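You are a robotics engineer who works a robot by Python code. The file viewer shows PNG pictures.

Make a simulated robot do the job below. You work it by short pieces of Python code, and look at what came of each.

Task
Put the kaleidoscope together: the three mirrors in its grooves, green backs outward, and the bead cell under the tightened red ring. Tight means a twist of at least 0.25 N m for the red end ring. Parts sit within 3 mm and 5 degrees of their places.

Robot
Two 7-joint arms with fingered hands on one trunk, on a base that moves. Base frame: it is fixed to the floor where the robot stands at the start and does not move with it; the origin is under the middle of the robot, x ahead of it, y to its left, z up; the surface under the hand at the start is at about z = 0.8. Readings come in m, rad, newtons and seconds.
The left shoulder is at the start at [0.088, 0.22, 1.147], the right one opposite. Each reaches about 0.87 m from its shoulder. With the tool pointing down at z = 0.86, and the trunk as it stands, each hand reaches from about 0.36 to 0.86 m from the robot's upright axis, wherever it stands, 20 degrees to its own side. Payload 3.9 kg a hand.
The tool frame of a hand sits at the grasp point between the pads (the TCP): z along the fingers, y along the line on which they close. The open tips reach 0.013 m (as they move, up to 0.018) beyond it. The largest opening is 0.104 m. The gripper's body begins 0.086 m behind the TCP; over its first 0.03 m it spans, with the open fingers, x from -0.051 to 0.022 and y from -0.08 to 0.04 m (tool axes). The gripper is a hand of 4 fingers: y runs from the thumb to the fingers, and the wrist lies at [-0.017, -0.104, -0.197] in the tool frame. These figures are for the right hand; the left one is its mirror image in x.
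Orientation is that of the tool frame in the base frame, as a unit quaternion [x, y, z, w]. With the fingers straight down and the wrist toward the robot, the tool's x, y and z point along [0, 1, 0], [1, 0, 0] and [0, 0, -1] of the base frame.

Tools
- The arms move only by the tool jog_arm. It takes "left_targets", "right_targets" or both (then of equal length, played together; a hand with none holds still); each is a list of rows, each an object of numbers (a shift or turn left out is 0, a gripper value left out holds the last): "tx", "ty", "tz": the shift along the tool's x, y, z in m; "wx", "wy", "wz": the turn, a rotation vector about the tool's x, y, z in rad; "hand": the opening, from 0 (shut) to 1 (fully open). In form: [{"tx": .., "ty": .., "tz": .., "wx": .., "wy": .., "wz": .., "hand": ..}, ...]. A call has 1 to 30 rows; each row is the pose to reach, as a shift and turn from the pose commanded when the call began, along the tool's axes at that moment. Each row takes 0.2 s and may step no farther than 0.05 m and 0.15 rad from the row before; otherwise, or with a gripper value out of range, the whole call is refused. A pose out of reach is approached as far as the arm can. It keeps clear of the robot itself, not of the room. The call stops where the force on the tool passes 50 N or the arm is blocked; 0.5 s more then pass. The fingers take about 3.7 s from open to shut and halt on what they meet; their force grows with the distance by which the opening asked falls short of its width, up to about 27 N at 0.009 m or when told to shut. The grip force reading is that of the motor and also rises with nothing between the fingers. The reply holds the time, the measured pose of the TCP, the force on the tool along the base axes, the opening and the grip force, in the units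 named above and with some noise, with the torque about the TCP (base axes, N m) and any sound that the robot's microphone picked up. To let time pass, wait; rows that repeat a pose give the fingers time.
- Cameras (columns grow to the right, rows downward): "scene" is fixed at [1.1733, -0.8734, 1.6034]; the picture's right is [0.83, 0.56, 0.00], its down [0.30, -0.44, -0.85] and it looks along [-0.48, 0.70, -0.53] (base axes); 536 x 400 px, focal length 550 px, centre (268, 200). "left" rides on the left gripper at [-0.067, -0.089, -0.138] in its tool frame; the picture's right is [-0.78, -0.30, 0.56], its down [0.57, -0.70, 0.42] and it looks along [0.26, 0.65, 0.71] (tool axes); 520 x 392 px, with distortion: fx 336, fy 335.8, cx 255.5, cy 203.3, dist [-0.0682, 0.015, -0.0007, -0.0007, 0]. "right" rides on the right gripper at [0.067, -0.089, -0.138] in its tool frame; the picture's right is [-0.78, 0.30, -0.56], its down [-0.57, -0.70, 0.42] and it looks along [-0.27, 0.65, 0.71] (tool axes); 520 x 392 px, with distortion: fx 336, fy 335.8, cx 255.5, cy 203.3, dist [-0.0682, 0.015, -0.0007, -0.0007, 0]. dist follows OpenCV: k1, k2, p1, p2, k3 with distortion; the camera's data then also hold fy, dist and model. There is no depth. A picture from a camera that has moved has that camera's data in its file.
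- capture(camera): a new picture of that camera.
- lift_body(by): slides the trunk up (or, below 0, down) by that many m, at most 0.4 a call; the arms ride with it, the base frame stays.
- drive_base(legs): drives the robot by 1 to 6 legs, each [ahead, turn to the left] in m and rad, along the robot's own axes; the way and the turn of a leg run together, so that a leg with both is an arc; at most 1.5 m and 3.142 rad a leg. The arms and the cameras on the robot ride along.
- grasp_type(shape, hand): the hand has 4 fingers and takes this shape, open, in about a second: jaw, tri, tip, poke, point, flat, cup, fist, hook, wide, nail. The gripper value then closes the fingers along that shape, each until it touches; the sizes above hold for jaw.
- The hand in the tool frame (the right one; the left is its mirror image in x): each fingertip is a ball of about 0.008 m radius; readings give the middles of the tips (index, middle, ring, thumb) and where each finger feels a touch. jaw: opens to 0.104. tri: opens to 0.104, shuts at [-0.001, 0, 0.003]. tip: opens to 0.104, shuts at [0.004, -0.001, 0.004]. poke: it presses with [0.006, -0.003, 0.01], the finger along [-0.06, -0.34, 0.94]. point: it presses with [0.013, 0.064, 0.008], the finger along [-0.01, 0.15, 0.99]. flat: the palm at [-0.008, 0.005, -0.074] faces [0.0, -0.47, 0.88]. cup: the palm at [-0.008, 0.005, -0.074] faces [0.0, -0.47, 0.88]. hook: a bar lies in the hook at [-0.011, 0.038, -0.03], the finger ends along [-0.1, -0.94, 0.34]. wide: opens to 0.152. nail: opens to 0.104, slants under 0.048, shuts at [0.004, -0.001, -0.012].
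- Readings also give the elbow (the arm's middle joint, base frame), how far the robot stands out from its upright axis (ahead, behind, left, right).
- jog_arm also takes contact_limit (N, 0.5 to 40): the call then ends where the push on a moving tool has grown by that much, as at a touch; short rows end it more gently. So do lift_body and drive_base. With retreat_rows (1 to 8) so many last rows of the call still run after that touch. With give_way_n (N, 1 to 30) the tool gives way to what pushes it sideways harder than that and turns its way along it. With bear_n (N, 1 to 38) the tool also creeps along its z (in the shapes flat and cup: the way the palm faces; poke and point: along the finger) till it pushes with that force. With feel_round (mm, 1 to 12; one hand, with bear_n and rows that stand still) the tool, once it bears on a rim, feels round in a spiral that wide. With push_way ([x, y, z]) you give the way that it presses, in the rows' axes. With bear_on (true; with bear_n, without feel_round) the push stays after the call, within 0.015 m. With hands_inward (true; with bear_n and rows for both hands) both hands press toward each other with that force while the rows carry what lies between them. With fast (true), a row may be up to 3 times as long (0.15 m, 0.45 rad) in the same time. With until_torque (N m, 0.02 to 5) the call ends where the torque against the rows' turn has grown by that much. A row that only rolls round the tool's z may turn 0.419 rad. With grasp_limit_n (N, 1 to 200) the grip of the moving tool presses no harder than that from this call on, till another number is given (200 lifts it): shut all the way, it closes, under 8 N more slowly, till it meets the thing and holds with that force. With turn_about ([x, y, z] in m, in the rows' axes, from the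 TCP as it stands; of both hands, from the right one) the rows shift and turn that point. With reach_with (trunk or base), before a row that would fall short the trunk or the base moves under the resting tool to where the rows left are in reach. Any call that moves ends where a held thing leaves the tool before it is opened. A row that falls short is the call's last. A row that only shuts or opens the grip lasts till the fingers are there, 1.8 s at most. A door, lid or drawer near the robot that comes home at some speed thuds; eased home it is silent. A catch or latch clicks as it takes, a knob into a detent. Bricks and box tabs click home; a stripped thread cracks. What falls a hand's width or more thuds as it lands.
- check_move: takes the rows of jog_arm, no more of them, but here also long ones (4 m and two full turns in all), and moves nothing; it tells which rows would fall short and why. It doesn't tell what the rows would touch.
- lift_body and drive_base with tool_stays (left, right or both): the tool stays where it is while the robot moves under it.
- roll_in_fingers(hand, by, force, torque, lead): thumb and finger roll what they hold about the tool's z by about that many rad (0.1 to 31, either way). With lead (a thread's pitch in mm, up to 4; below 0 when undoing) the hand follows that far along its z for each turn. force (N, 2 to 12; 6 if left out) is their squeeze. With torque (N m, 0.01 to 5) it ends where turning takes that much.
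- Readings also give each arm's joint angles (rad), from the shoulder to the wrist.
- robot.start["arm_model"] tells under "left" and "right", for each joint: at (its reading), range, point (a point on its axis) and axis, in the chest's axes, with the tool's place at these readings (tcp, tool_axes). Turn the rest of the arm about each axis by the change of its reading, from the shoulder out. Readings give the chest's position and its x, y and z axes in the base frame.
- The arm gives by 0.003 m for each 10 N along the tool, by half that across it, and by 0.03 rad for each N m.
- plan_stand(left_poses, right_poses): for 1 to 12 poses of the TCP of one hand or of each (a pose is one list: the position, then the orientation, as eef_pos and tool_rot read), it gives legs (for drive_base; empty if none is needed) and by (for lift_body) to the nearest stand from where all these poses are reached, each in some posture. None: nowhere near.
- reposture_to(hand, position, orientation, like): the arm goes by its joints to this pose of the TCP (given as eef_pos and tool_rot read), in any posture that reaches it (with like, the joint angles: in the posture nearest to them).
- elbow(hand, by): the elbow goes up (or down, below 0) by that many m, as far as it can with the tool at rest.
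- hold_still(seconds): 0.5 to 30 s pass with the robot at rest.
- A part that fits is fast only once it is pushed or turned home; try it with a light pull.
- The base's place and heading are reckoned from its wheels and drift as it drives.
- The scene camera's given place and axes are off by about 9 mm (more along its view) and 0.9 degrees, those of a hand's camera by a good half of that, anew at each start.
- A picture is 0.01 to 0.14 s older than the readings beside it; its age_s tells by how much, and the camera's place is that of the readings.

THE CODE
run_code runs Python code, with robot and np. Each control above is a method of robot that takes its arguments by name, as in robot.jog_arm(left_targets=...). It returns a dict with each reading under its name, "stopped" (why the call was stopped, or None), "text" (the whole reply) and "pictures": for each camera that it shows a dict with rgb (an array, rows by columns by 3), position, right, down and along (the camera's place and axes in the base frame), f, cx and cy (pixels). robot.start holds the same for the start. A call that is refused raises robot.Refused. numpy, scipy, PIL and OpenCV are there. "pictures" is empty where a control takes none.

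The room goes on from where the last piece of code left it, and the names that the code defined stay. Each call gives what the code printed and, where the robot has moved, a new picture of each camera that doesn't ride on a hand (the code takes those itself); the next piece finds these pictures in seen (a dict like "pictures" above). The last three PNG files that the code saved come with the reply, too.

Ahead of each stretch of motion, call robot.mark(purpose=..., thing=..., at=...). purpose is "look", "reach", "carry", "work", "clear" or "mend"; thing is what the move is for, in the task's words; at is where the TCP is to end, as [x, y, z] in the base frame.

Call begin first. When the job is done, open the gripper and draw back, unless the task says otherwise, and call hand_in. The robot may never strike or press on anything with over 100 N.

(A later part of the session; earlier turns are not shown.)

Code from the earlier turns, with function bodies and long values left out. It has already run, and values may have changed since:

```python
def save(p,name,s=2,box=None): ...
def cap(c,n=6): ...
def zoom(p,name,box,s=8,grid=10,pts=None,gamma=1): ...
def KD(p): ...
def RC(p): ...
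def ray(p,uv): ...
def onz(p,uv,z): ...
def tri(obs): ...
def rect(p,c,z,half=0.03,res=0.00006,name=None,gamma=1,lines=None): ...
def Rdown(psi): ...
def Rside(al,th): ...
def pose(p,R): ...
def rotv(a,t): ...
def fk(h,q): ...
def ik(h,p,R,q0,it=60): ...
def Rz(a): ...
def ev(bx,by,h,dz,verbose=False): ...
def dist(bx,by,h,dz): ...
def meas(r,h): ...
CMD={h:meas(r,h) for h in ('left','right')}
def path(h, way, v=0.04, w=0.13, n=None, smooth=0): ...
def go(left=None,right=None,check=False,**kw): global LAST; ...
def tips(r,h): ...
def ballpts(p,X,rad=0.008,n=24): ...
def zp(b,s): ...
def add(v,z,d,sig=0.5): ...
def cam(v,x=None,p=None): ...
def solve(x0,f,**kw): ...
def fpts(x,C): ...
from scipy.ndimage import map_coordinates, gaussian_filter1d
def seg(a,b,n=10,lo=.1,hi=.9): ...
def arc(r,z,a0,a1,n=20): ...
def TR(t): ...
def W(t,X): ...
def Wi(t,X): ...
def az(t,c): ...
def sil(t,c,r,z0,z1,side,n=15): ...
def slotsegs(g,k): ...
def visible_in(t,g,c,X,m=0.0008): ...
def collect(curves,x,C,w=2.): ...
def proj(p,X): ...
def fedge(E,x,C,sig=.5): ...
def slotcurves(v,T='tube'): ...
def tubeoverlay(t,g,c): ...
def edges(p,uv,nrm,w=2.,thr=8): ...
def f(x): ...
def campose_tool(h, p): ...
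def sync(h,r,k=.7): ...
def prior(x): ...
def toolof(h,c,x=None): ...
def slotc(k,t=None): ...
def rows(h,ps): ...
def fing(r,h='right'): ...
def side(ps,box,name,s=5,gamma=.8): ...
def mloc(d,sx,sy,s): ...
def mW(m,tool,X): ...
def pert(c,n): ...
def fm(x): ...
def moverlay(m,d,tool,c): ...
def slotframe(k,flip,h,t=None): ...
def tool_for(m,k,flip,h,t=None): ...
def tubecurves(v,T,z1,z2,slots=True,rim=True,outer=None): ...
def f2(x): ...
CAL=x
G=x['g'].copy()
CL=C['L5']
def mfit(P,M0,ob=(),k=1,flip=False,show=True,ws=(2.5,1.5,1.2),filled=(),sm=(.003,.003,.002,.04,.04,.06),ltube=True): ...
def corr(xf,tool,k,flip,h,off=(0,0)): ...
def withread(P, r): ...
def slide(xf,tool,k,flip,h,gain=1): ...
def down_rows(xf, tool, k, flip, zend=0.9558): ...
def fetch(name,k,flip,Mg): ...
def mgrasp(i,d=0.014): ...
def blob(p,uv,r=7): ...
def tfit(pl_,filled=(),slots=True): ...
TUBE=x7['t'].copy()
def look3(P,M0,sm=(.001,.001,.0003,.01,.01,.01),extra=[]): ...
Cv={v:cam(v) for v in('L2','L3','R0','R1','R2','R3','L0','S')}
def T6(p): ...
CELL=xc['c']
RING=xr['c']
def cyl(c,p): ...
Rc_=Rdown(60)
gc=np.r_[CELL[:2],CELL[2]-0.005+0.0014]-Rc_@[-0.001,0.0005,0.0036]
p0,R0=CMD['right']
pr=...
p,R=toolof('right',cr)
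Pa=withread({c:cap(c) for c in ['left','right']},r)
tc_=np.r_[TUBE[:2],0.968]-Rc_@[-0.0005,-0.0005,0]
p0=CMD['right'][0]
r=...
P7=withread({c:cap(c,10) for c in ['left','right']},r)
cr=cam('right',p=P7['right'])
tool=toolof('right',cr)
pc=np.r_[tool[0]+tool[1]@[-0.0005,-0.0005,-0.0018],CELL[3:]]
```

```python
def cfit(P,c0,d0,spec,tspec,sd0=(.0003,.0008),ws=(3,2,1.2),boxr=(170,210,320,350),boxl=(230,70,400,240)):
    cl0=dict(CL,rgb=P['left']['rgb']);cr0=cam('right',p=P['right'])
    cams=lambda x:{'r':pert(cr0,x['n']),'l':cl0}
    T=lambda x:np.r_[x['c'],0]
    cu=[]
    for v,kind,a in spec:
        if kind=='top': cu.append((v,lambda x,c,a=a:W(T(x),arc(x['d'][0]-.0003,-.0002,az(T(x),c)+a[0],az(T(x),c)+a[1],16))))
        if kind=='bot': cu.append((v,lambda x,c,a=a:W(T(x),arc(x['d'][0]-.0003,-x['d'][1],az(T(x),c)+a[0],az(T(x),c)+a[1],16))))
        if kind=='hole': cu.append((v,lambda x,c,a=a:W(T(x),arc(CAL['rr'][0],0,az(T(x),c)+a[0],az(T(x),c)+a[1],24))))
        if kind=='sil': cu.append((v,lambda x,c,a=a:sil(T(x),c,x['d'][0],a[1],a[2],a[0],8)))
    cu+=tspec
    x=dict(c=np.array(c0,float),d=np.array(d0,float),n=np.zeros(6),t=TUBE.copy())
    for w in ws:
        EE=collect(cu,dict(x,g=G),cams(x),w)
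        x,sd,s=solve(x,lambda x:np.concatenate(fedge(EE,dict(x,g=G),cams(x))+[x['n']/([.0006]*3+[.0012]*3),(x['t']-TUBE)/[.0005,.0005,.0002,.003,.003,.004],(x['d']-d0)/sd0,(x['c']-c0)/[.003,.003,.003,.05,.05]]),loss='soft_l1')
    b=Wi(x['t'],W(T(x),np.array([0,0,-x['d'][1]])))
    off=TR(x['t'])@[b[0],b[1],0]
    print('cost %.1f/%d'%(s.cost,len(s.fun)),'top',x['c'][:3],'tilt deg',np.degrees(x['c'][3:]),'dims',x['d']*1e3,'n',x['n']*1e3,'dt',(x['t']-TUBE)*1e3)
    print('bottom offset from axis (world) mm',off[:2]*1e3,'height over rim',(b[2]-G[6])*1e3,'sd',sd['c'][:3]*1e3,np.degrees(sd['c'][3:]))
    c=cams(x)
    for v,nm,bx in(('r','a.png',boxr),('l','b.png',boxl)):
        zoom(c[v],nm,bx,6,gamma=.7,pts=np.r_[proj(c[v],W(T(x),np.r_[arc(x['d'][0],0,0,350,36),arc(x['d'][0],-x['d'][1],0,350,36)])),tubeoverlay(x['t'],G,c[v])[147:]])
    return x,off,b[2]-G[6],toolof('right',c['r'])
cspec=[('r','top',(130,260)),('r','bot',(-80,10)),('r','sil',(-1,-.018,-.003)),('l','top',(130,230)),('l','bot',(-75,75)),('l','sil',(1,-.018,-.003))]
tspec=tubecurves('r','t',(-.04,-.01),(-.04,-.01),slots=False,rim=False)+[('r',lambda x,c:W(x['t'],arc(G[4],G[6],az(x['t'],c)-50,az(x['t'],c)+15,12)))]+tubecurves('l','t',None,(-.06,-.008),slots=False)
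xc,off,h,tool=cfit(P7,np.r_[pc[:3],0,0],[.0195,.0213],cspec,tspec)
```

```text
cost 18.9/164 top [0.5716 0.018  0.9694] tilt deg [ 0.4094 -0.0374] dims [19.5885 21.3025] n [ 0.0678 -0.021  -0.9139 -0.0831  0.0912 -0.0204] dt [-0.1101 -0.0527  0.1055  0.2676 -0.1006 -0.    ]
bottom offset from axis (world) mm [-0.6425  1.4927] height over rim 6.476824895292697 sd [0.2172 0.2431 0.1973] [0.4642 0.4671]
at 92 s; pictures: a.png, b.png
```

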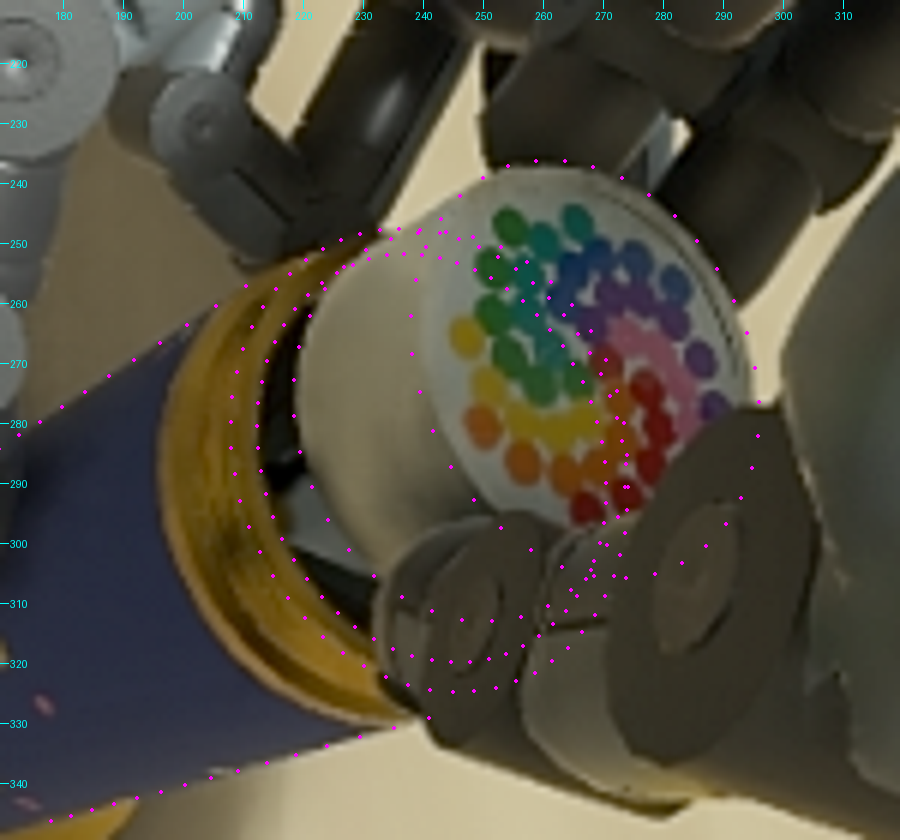

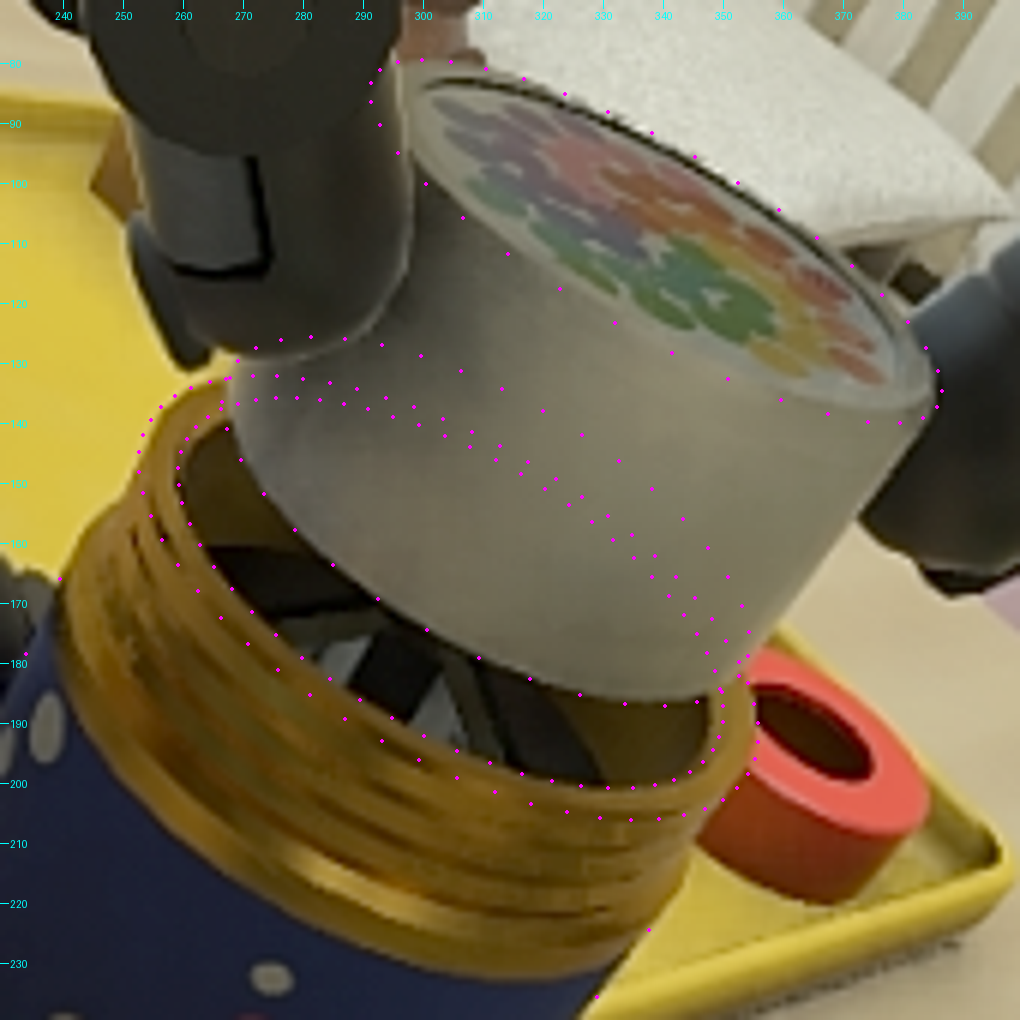

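```python
d=-0.8*off+[0,0,0.0018-h]
r=go(right=[(CMD['right'][0]+d,Rc_,0.)],contact_limit=2)
P8=withread({c:cap(c,8) for c in ['left','right']},r)
xc,off,h,tool=cfit(P8,xc['c']+[*d,0,0],xc['d'],cspec,tspec)
```

```text
right stop: None pos [0.5726 0.0169 0.9625] err [-0.      0.0007 -0.0008] rot err [-0.0039  0.001  -0.0028] F [-0.8, 0.0, 0.6] T [0.02, 0.01, 0.02] open 0.0313 grip 7.9 t 92.3
cost 18.4/166 top [0.5727 0.0163 0.9631] tilt deg [ 0.9139 -0.6658] dims [19.754  20.9707] n [-0.0068  0.5557 -1.229   0.2054  0.2021  0.1849] dt [-0.1828 -0.1035  0.0216  0.6265 -0.4313  0.    ]
bottom offset from axis (world) mm [0.8123 0.0544] height over rim 0.5692344563013041 sd [0.2201 0.2417 0.2037] [0.4845 0.4503]
at 92 s; pictures: scene, a.png, b.png
```

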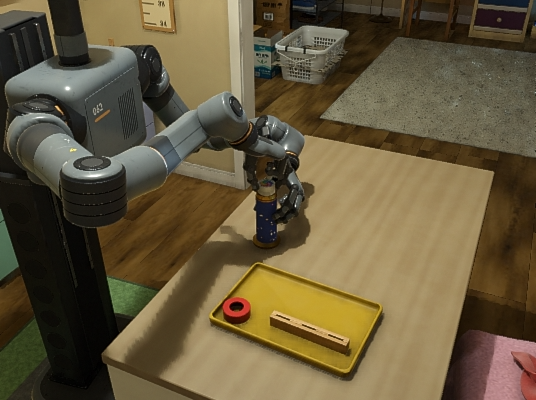

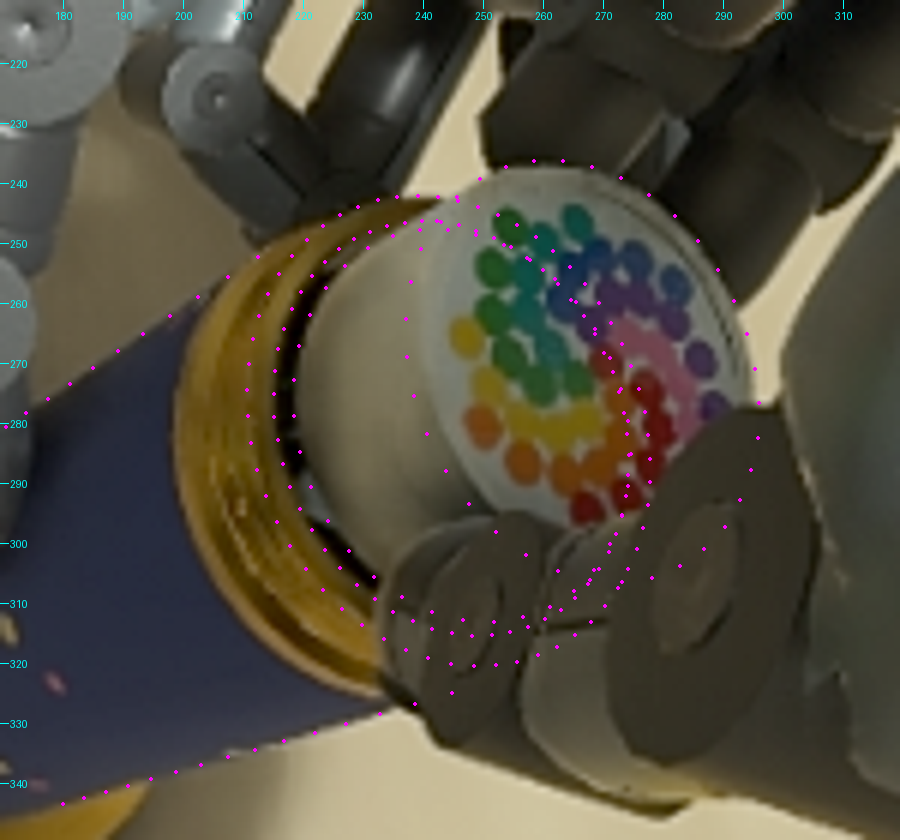

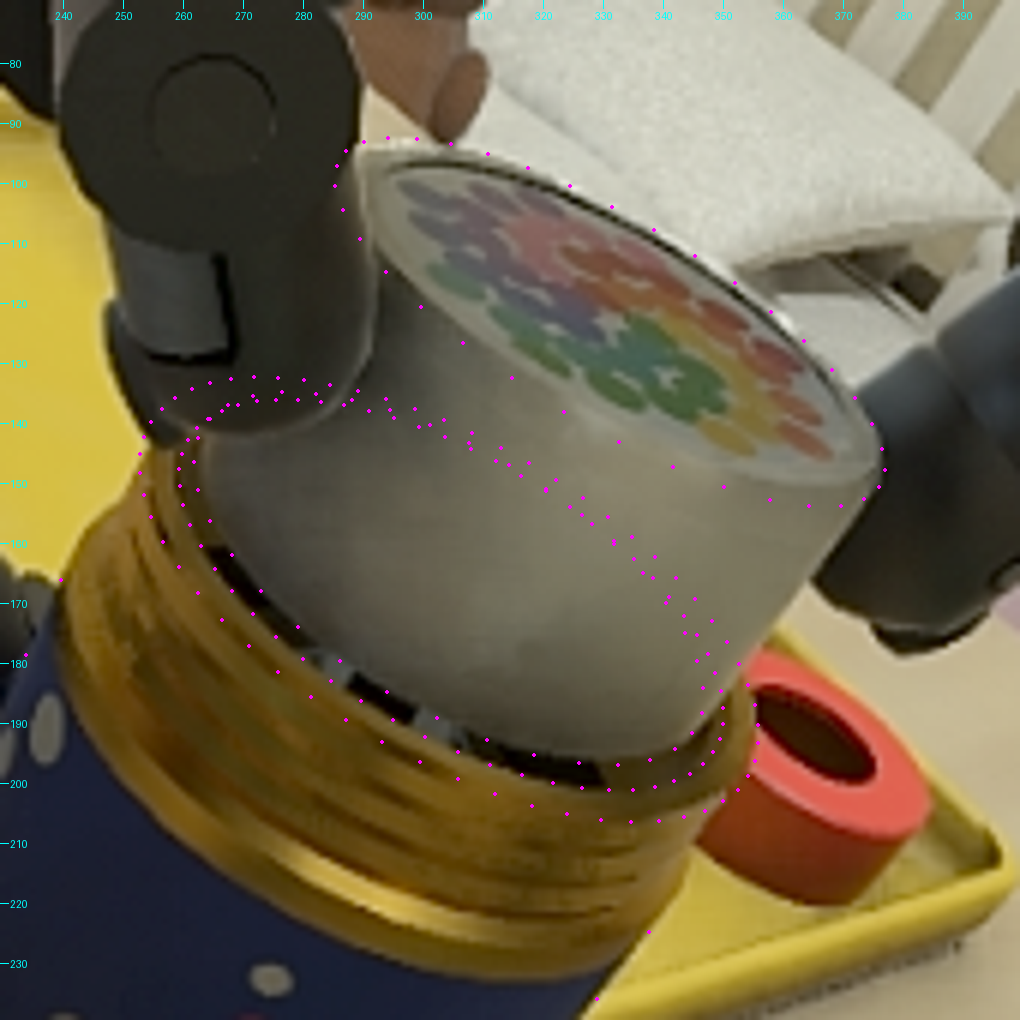

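```python
p0=CMD['right'][0]+[-0.0005,0,0]
r=go(right=[(p0-[0,0,d],Rc_,0.) for d in(.0003,.002,.004,.006,.0077)],contact_limit=2.5);fing(r)
Pa={c:cap(c,3) for c in ['left','right']}
if r['right_eef_pos'][2]<0.9575:
    robot.mark(purpose='clear',thing='bead cell',at=CMD['right'][0].tolist())
    r=go(right=[(*CMD['right'],0.47)]);fing(r)
Pb={c:cap(c) for c in ['left','right']}
side([Pa['right'],Pb['right']],(180,205,320,345),'a.png',5,.6)
side([Pa['left'],Pb['left']],(230,60,400,240),'b.png',4,.6)
```

```text
right stop: None pos [0.5748 0.0158 0.9551] err [ 0.0027 -0.0004 -0.0005] rot err [-0.0039  0.001  -0.0028] F [0.2, -0.2, 0.8] T [0.0, -0.02, -0.01] open 0.0319 grip 8.0 t 93.8
[[0.0086, 0.0222, 0.0039], [-0.0108, 0.0215, 0.0042], [-0.03, -0.0054, -0.0637], [0.001, -0.0261, 0.0033]] [[0.0068, 0.0179, 0.0042], [-0.0093, 0.0186, 0.0068], None, [0.0001, -0.0203, 0.003]] None []
right stop: None pos [0.5749 0.0156 0.9547] err [ 0.0028 -0.0006 -0.0009] rot err [-0.0039  0.001  -0.0028] F [-0.3, -1.0, -0.3] T [-0.01, -0.02, -0.02] open 0.0492 grip 0.1 t 95.3
[[0.01, 0.0314, 0.0038], [-0.0106, 0.0323, 0.0031], [-0.0295, -0.0062, -0.055], [0.0004, -0.0325, 0.003]] None [-0.18, 0.02, 0.77] []
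at 95 s; pictures: scene, a.png, b.png
```

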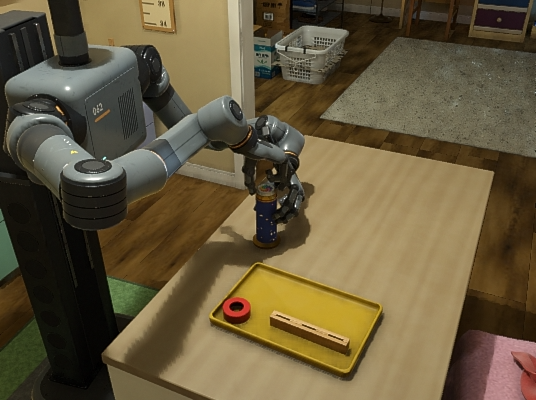

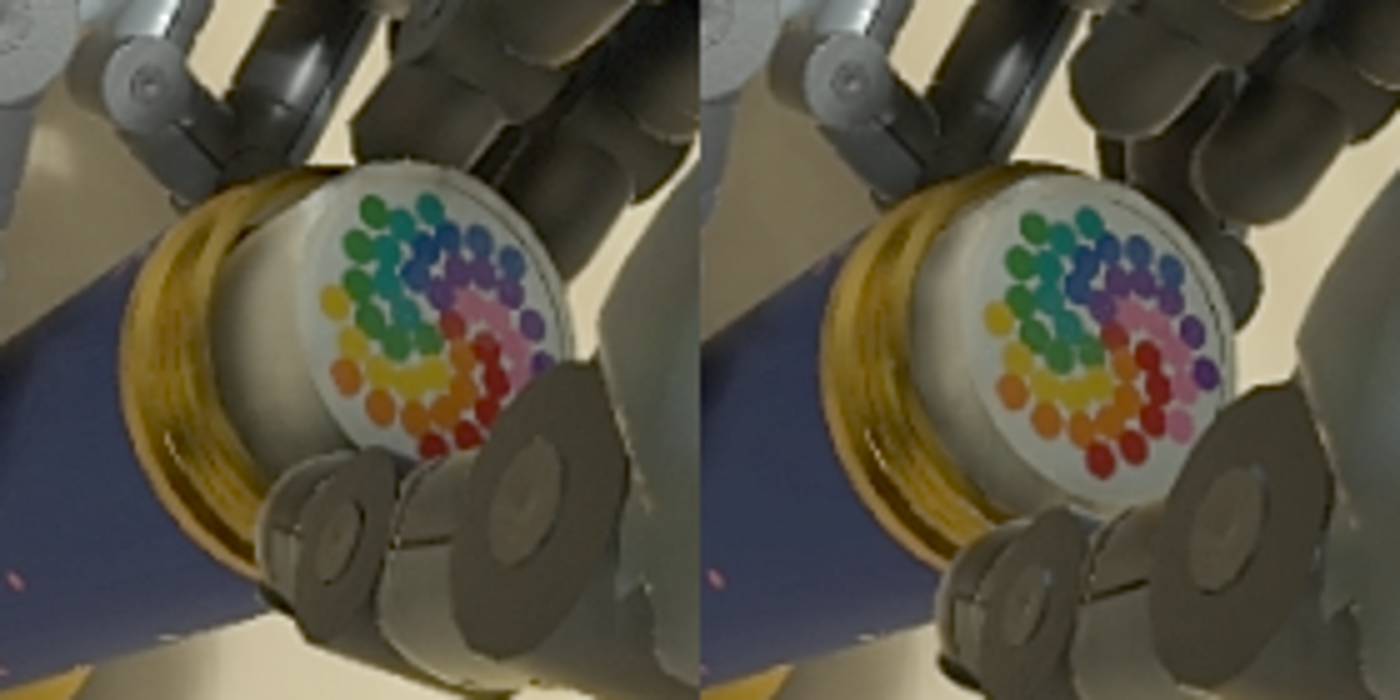

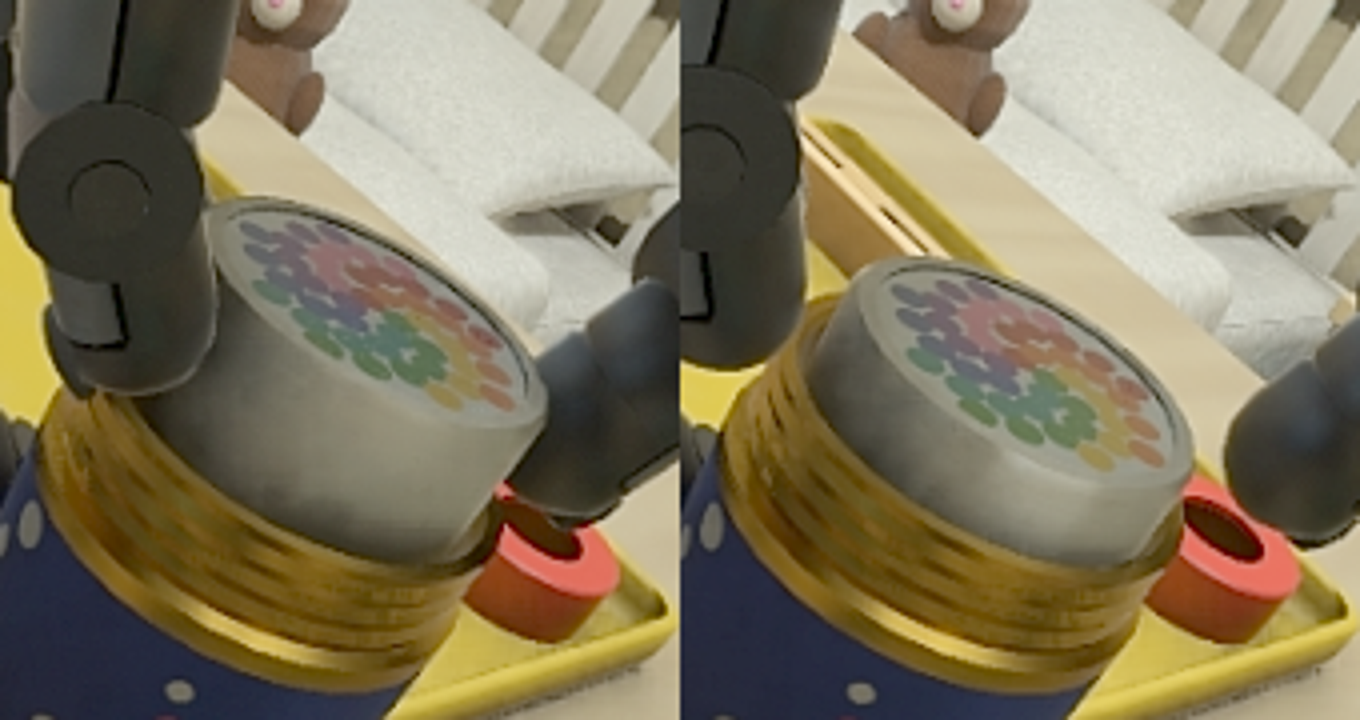

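```python
print(r['text'])
Pb=withread(Pb,r)
xs,off,h,tool=cfit(Pb,np.r_[TUBE[:2]+[.0008,0],TUBE[2]+.0213,0,0],[.0196,.0213],[('r','top',(110,260)),('l','top',(110,250)),('l','sil',(1,-.007,-.002)),('l','sil',(-1,-.007,-.002))],tspec[:2]+tspec[3:],sd0=(.0002,.0001))
```

```text
clock: 95.3
left_eef_pos: [0.5735, 0.0207, 0.8833]
left_tool_rot: [0.665, 0.556, -0.382, 0.32]
left_wrist_force: [0.3, -0.7, -0.4]
left_mean force: [-0.14, -0.21, 0.11]
left_ft_torque: [0.01, -0.02, 0.07]
left_opening: 0.0428
left_grasp_force: 10.0
left_shape: tri
left_fingertips: [[-0.009, 0.0292, 0.0039], [0.0115, 0.0289, 0.0039], [0.0301, -0.0037, -0.0639], [0.0002, -0.0312, 0.0022]]
left_touch: [[-0.0093, 0.0235, 0.0044], [0.0103, 0.0236, 0.0049], -, [-0.0004, -0.0251, 0.0028]]
left_joint angles: [0.127, 0.525, -0.239, 2.072, 1.429, -1.162, 0.405]
left_elbow: [0.1563, 0.2227, 0.8877]
right_eef_pos: [0.5749, 0.0156, 0.9547]
right_tool_rot: [0.26, 0.965, -0.002, 0.0]
right_wrist_force: [-0.3, -1.0, -0.3]
right_mean force: [-0.18, 0.02, 0.77]
right_ft_torque: [-0.01, -0.02, -0.02]
right_opening: 0.0492
right_grasp_force: 0.1
right_shape: tri
right_fingertips: [[0.01, 0.0314, 0.0038], [-0.0106, 0.0323, 0.0031], [-0.0295, -0.0062, -0.055], [0.0004, -0.0325, 0.003]]
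right_joint angles: [1.363, 1.025, -1.344, 2.334, 0.965, -1.061, 1.044]
right_elbow: [0.5742, -0.4299, 1.1644]
right joints allow a turn about the tool's z of: [2.269, -3.84]
trunk travel left (down, up): [-0.589, 0.351]
robot x, y, heading: [0.1409, -0.1591, 0.321]
stands out: [0.548, 0.235, 0.434, 0.46]
chest position: [0.1417, -0.1606, 1.1394]
chest axes: [[0.9489, 0.3156, -0.0001], [-0.3156, 0.9489, 0.0], [0.0001, 0.0, 1.0]]
cost 22.4/110 top [0.5724 0.0154 0.9502] tilt deg [4.7173 3.6943] dims [19.7762 21.3   ] n [-1.0157  0.5292 -0.4941  0.3826  0.6764  0.2785] dt [-0.167  -0.1931 -0.0205  0.0338 -1.3078 -0.    ]
bottom offset from axis (world) mm [-1.1616  0.6739] height over rim -12.488670996090095 sd [0.3396 0.4259 0.2895] [0.8913 0.6894]
at 95 s; pictures: a.png, b.png
```

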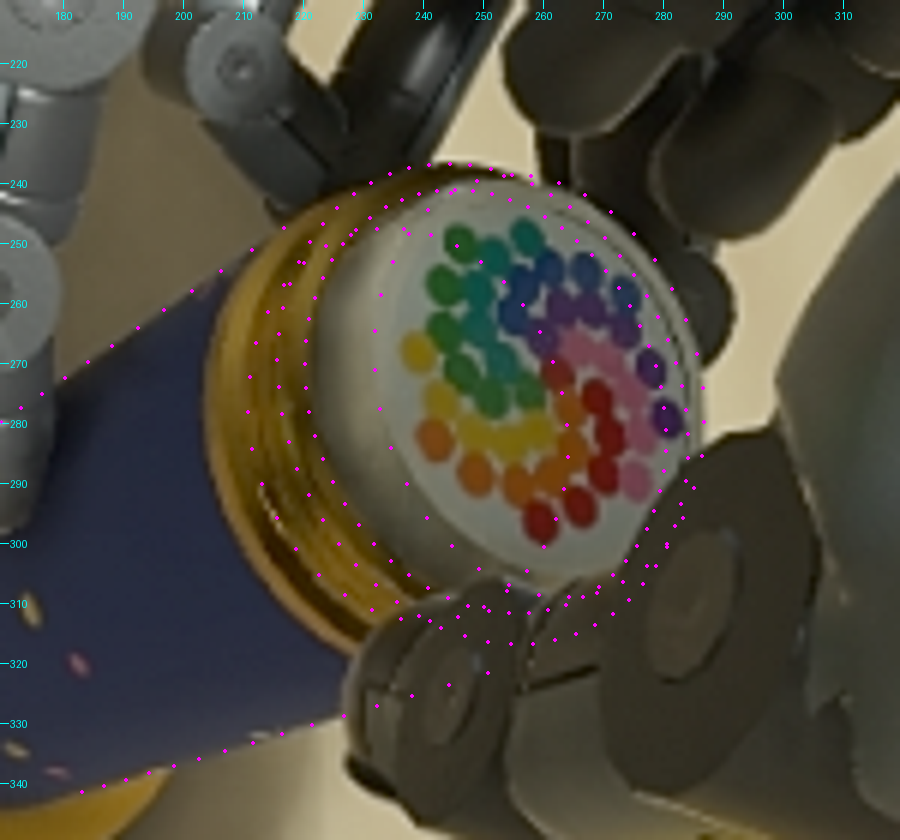

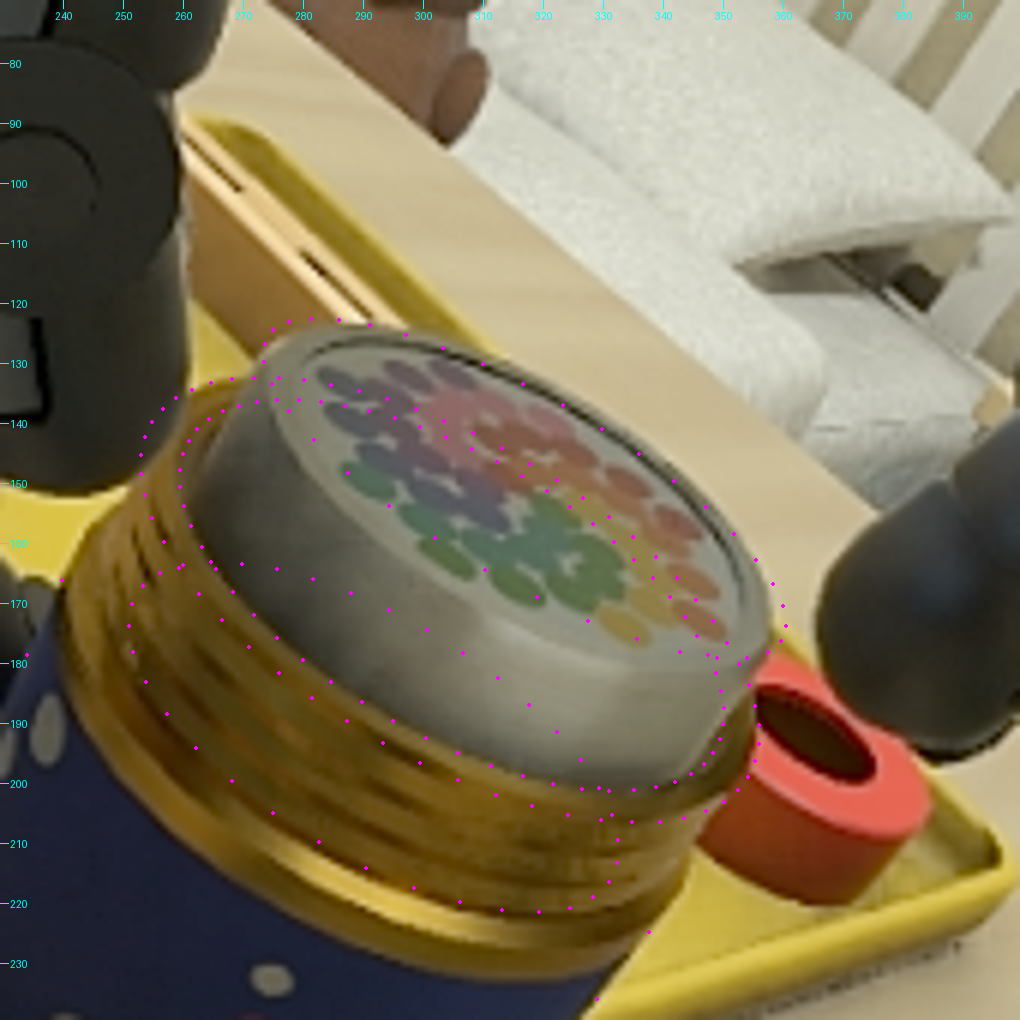

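```python
from scipy.ndimage import gaussian_filter
x7c,_,_,_=cfit(P7,np.r_[pc[:3],0,0],[.0195,.0213],cspec,tspec)
g_=np.arange(-.016,.0161,.0006);X_,Y_=np.meshgrid(g_,g_);mk=np.hypot(X_,Y_)<.0158;DP=np.c_[X_[mk],Y_[mk],np.full(mk.sum(),-.0005)]
def samp(im,c,T):
    uv=proj(c,W(np.r_[T,0][:6],DP)); a=np.stack([map_coordinates(im[...,k],[uv[:,1],uv[:,0]],order=1) for k in range(3)],1); a=a-a.mean(0); return (a/a.std()).ravel()
ref={'r':pert(cam('right',p=P7['right']),x7c['n']),'l':dict(CL,rgb=P7['left']['rgb'])}
now={'r':pert(cam('right',p=Pb['right']),xs['n']),'l':dict(CL,rgb=Pb['left']['rgb'])}
xx=dict(c=np.r_[TUBE[:2]+[.0008,-.0005],TUBE[2]+.0213,0,0,0],n=np.zeros(3))
for sg in(2,1,.6):
    bl=lambda c:gaussian_filter(c['rgb'].astype(float),(sg,sg,0))
    A={v:samp(bl(ref[v]),ref[v],x7c['c']) for v in'rl'};B={v:bl(now[v]) for v in'rl'}
    xx,sd,s=solve(xx,lambda x:np.r_[samp(B['r'],pert(now['r'],np.r_[x['n'],0,0,0]),x['c'])-A['r'],samp(B['l'],now['l'],x['c'])-A['l'],x['n']/.0002],diff_step=None)
    print(xx['c'][:3]-TUBE[:3],np.degrees(xx['c'][3:]),xx['n'],s.cost)
T_=xx['c']
for v,nm,bx in(('r','a.png',(170,210,320,350)),('l','b.png',(230,70,400,240))):
    zoom(now[v],nm,bx,6,gamma=.7,pts=proj(now[v],W(T_,arc(.0194,0,0,350,48))))
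```

```text
cost 18.9/164 top [0.5716 0.018  0.9694] tilt deg [ 0.4094 -0.0374] dims [19.5885 21.3025] n [ 0.0678 -0.021  -0.9139 -0.0831  0.0912 -0.0204] dt [-0.1101 -0.0527  0.1055  0.2676 -0.1006 -0.    ]
bottom offset from axis (world) mm [-0.6425  1.4927] height over rim 6.476824895292697 sd [0.2172 0.2431 0.1973] [0.4642 0.4671]
[-0.0007 -0.0001  0.0217] [0.3506 0.2835 1.4234] [-0.0005  0.0001 -0.    ] 1790.2742284065553
[-0.0008 -0.0002  0.0217] [ 0.4689 -0.2419  1.4851] [-0.0006  0.0002 -0.0002] 1571.649143505555
[-0.0008 -0.0003  0.0217] [ 0.3597 -0.2736  1.4117] [-0.0006  0.0001 -0.0003] 1454.6079148162255
at 95 s; pictures: a.png, b.png
```

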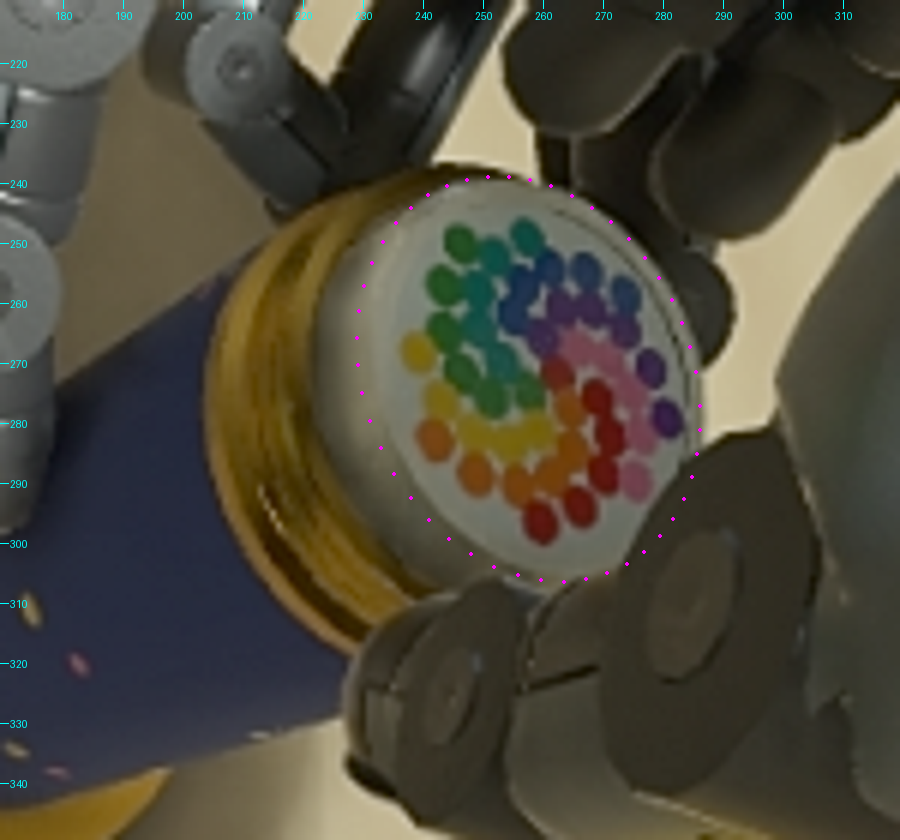

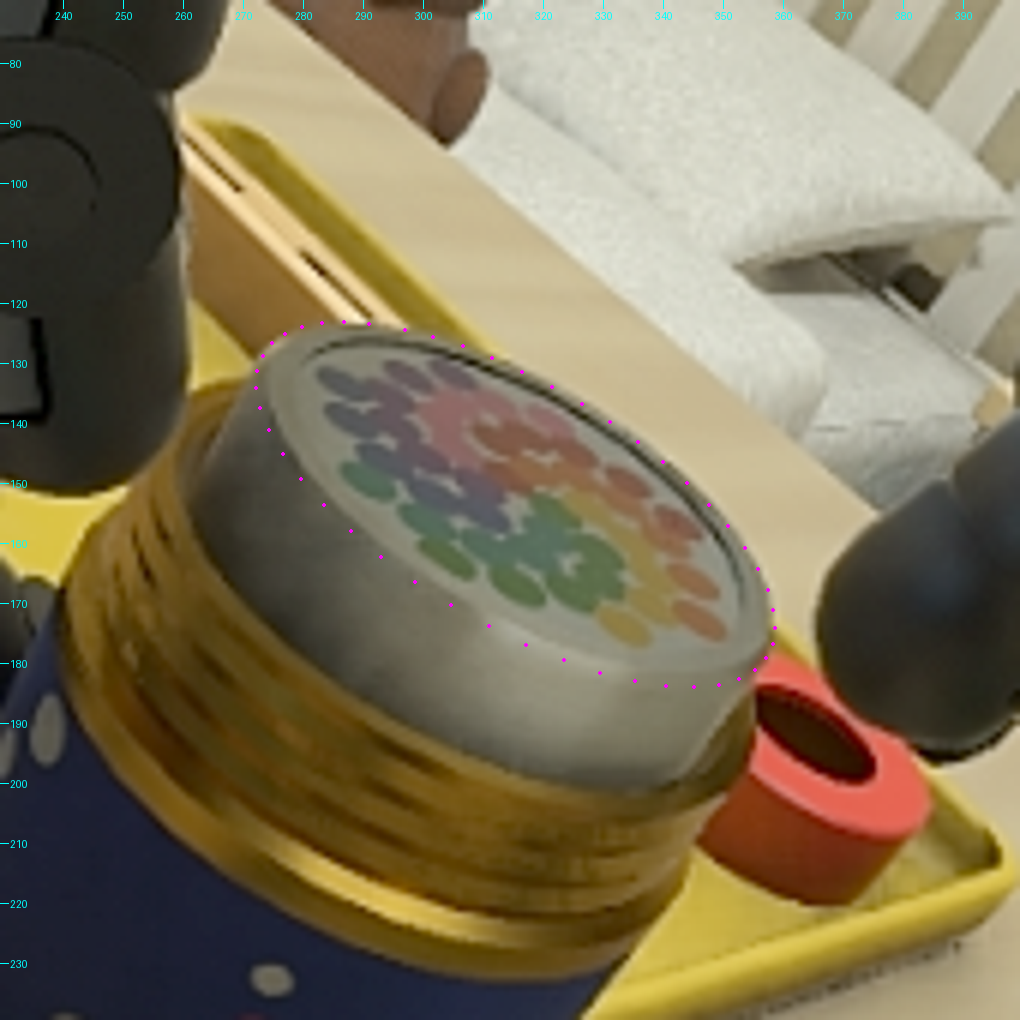

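```python
Rr_=Rdown(51)
gr=np.r_[RING[:2],RING[2]-0.0075+0.001]-Rr_@[-0.0005,0.0,0.0036]
ls=[gr+Rr_@q+arc(.008,0,0,350,24) for q in([.011,.0395,0],[-.011,.0395,0],[0,-.0395,0])]
rect(Cv['R0'],RING[:2],0.818,half=0.07,res=0.00016,name='c.png',lines=ls)
pt=np.r_[TUBE[:2],0.952]
go(right=[(pt,Rdown(a),.6) for a in(60,100,140,170,190,170,130,90,60,30,0,-10,-20)],check=True)
```

```text
every row is in reach
right fingertips at the last pose, as now bent (base frame): [[0.606, 0.015, 0.947], [0.599, -0.005, 0.947], [0.556, -0.009, 1.006], [0.541, 0.028, 0.948]]
at 95 s; pictures: scene, c.png
```

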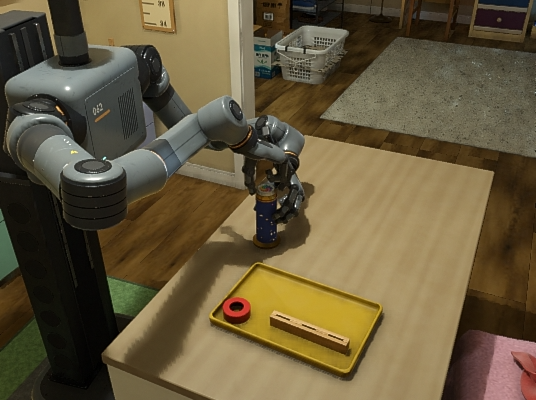

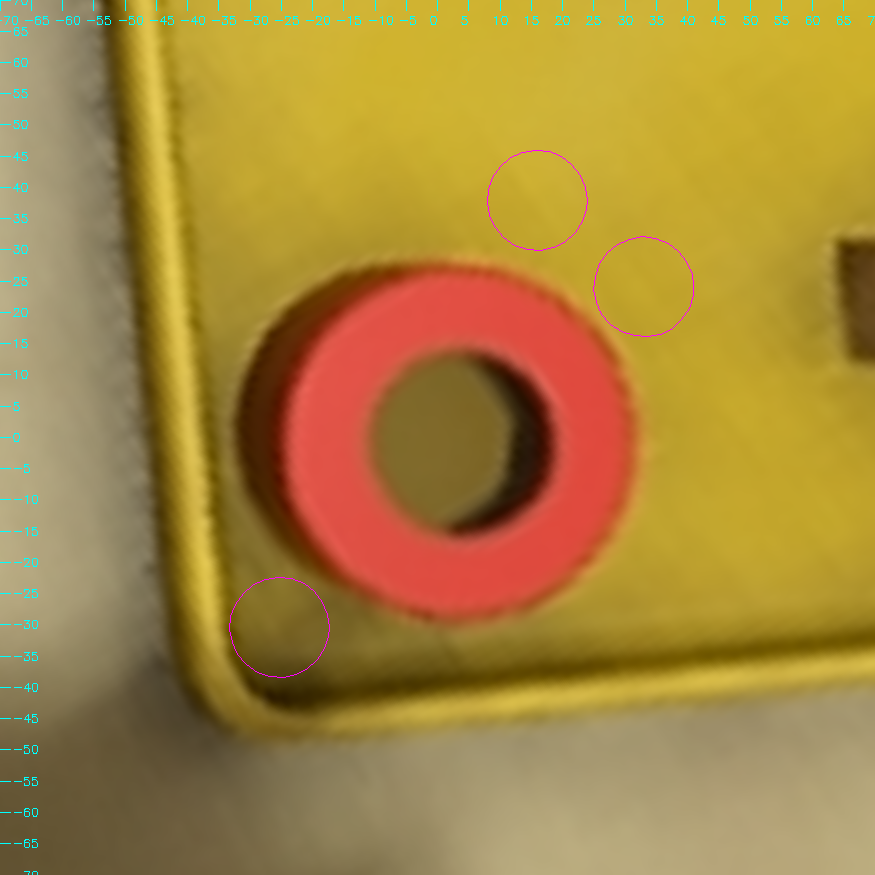

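```python
Rr_=Rdown(54)
gr=np.r_[RING[:2],RING[2]-0.0075+0.001]-Rr_@[-0.0005,-0.0003,0.0036];p0,R0=CMD['right']
pr=path('right',[(p0+[0.001,-0.002,0.028],R0,0.52),((0.61,-0.08,0.975),Rr_,.61),(gr+[-0.005,0.012,0.06],Rr_,0.61),(gr+[0,0,0.02],Rr_,0.61)],v=0.026,smooth=.6)
robot.mark(purpose='reach',thing='red ring',at=gr.tolist())
r=go(right=pr)
Pa=withread({c:cap(c) for c in ['left','right']},r);cr=cam('right',p=Pa['right']);PcellL=Pa['left']
zoom(cr,'b.png',(170,180,350,380),5,gamma=.8,pts=cyl(cr,RING))
zoom(Pa['left'],'a.png',(220,100,420,260),6,gamma=.7,pts=np.r_[tubeoverlay(TUBE,G,CL)[207:],cyl(CL,RING)])
xr=dict(c=RING[:2].copy());cu=[('r',lambda x,c:np.r_[x['c'],RING[2]]+arc(CAL['rr'][0],0,0,350,36))]
for w in(4,2):
    EE=collect(cu,xr,{'r':cr},w);xr,sd,s=solve(xr,lambda x:np.concatenate(fedge(EE,x,{'r':cr})),loss='soft_l1')
p,R=toolof('right',cr);rin=R.T@(np.r_[xr['c'],RING[2]]-p);print(rin,r['right_fingertips'])
```

```text
right stop: None pos [ 0.6668 -0.2267  0.8432] err [-0.0006 -0.0008 -0.0011] rot err [-0.0007  0.0044 -0.    ] F [-0.5, -0.3, 1.1] T [-0.03, -0.02, 0.02] open 0.0641 grip 0.1 t 98.6
[-0.0008 -0.      0.0163] [[0.0094, 0.039, 0.0037], [-0.0103, 0.0403, 0.0039], [-0.0302, -0.0069, -0.0543], [-0.0003, -0.041, 0.0029]]
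at 99 s; pictures: scene, b.png, a.png
```

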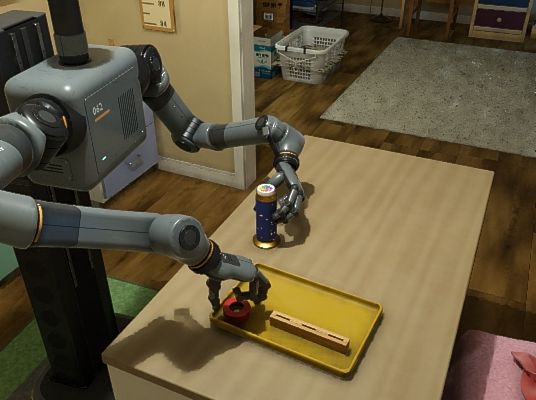

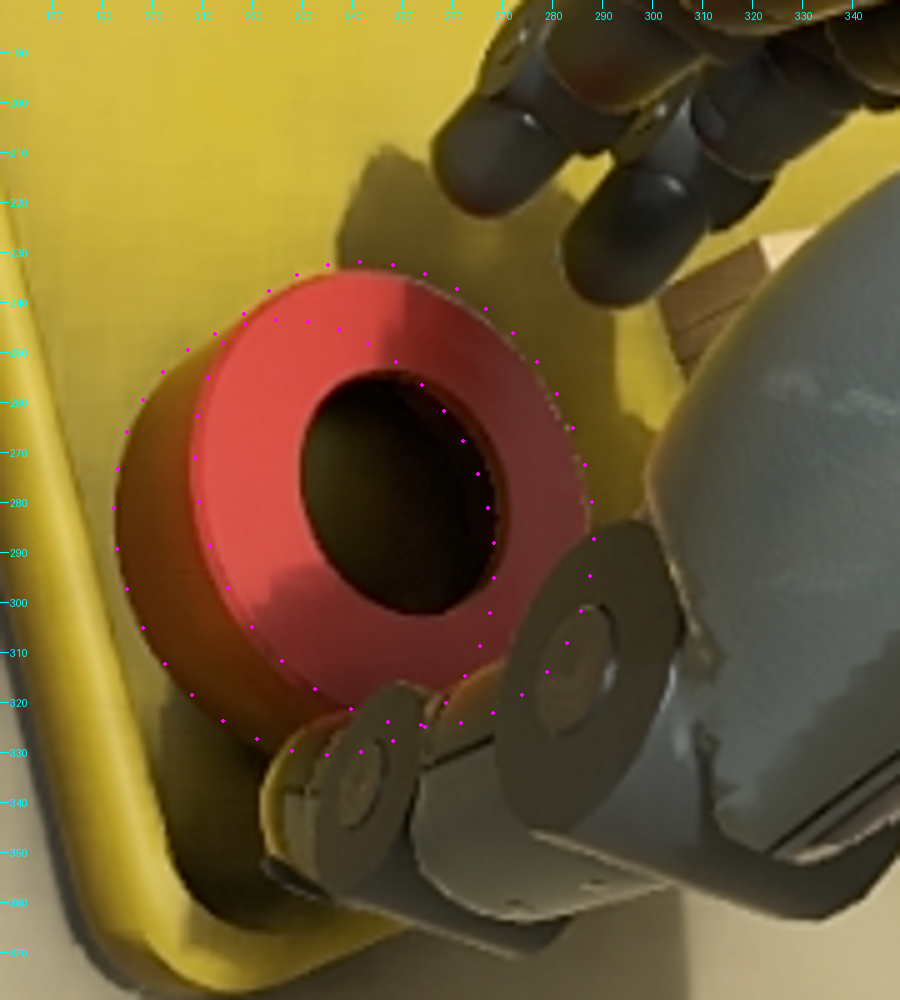

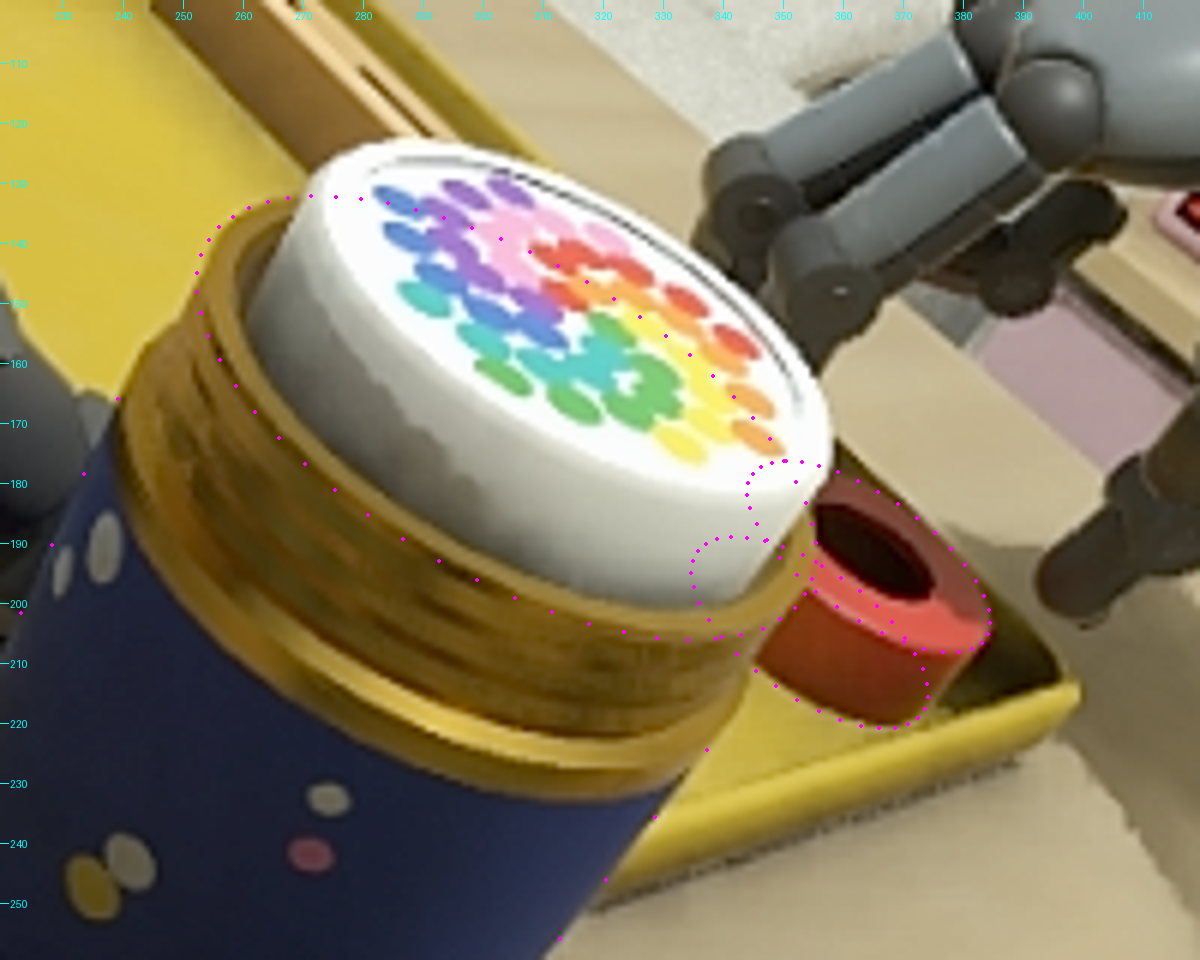

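```python
p0=CMD['right'][0]+Rr_@[0,0.0008,0]
r=go(right=[(p0-[0,0,d],Rr_,0.61) for d in(.005,.01,.015,.0195)],contact_limit=3)
if not r['stopped']:
    r=go(left=[(*CMD['left'],0.)],right=[(*CMD['right'],0.)],grasp_limit_n=18);fing(r);fing(r,'left')
    robot.mark(purpose='carry',thing='red ring',at=[*map(float,TUBE[:2]),0.956])
    p0=CMD['right'][0]
    r=go(right=[(p0+[0,0,d],Rr_,0.) for d in(.004,.011,.02,.032)]);fing(r)
Pa=withread({c:cap(c) for c in ['left','right']},r);cr=cam('right',p=Pa['right'])
zoom(cr,'b.png',(190,200,330,340),7,gamma=.8,pts=cyl(cr,RING+[0,0,.032,0,0]))
zoom(Pa['left'],'a.png',(220,100,420,260),6,gamma=.7,pts=np.r_[tubeoverlay(TUBE,G,CL)[207:],cyl(CL,RING+[0,0,.032,0,0])])
Rt=Rdown(185);tr_=np.r_[TUBE[:2],0.974];p0=CMD['right'][0]
pr=path('right',[((0.66,-0.19,0.92),Rdown(85)),((0.62,-0.09,0.995),Rdown(140)),(tr_+[0.006,-0.012,0.02],Rdown(180)),(tr_,Rt)],v=0.026,w=.13,smooth=1)
print(len(pr));go(right=pr,check=True)
```

```text
right stop: None pos [ 0.6675 -0.2248  0.8233] err [-0.0003  0.0004 -0.0015] rot err [-0.      0.0063 -0.    ] F [-0.6, -0.3, -0.1] T [0.0, -0.04, 0.02] open 0.0641 grip 0.1 t 99.9
left stop: None pos [0.5734 0.0206 0.8832] err [-0.0005  0.0009 -0.0006] rot err [ 0.0035 -0.0015 -0.0031] F [-0.5, 0.7, -1.1] T [0.02, 0.01, -0.01] open 0.0418 grip 17.9 t 101.4
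right stop: None pos [ 0.6677 -0.225   0.8235] err [-0.0001  0.0002 -0.0013] rot err [-0.0013  0.0025 -0.    ] F [0.5, -0.6, -0.5] T [-0.02, 0.0, 0.0] open 0.0461 grip 17.6 t 101.4
[[0.0102, 0.0297, 0.0035], [-0.0107, 0.0309, 0.0038], [-0.0302, -0.0055, -0.0596], [0.0004, -0.0341, 0.0033]] [[0.0083, 0.0253, 0.004], [-0.0108, 0.0255, 0.0038], None, [-0.0009, -0.028, 0.0033]] [-0.05, 0.31, 0.15] []
[[-0.0086, 0.0302, 0.0036], [0.0103, 0.0297, 0.0045], [0.0301, -0.0037, -0.0639], [0.0, -0.0299, 0.0029]] [[-0.0091, 0.0258, 0.0031], [0.0106, 0.0237, 0.0053], None, [0.0001, -0.0248, 0.0032]] [-0.18, 0.25, -0.11] []
right stop: None pos [ 0.6677 -0.2265  0.8562] err [-0.0001 -0.0013 -0.0006] rot err [-0.0013  0.0025 -0.    ] F [-0.5, 0.4, 0.1] T [0.03, -0.01, -0.03] open 0.0454 grip 18.3 t 102.7
[[0.0102, 0.0297, 0.0035], [-0.0108, 0.0298, 0.0041], [-0.0299, -0.0047, -0.0636], [0.0004, -0.0341, 0.0033]] [[0.0076, 0.0242, 0.0038], [-0.0103, 0.025, 0.0044], None, [-0.0014, -0.0286, 0.0034]] None []
18
every row is in reach
right fingertips at the last pose, as now bent (base frame): [[0.543, 0.004, 0.969], [0.542, 0.025, 0.969], [0.575, 0.047, 1.037], [0.606, 0.019, 0.97]]
at 103 s; pictures: scene, b.png, a.png
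```

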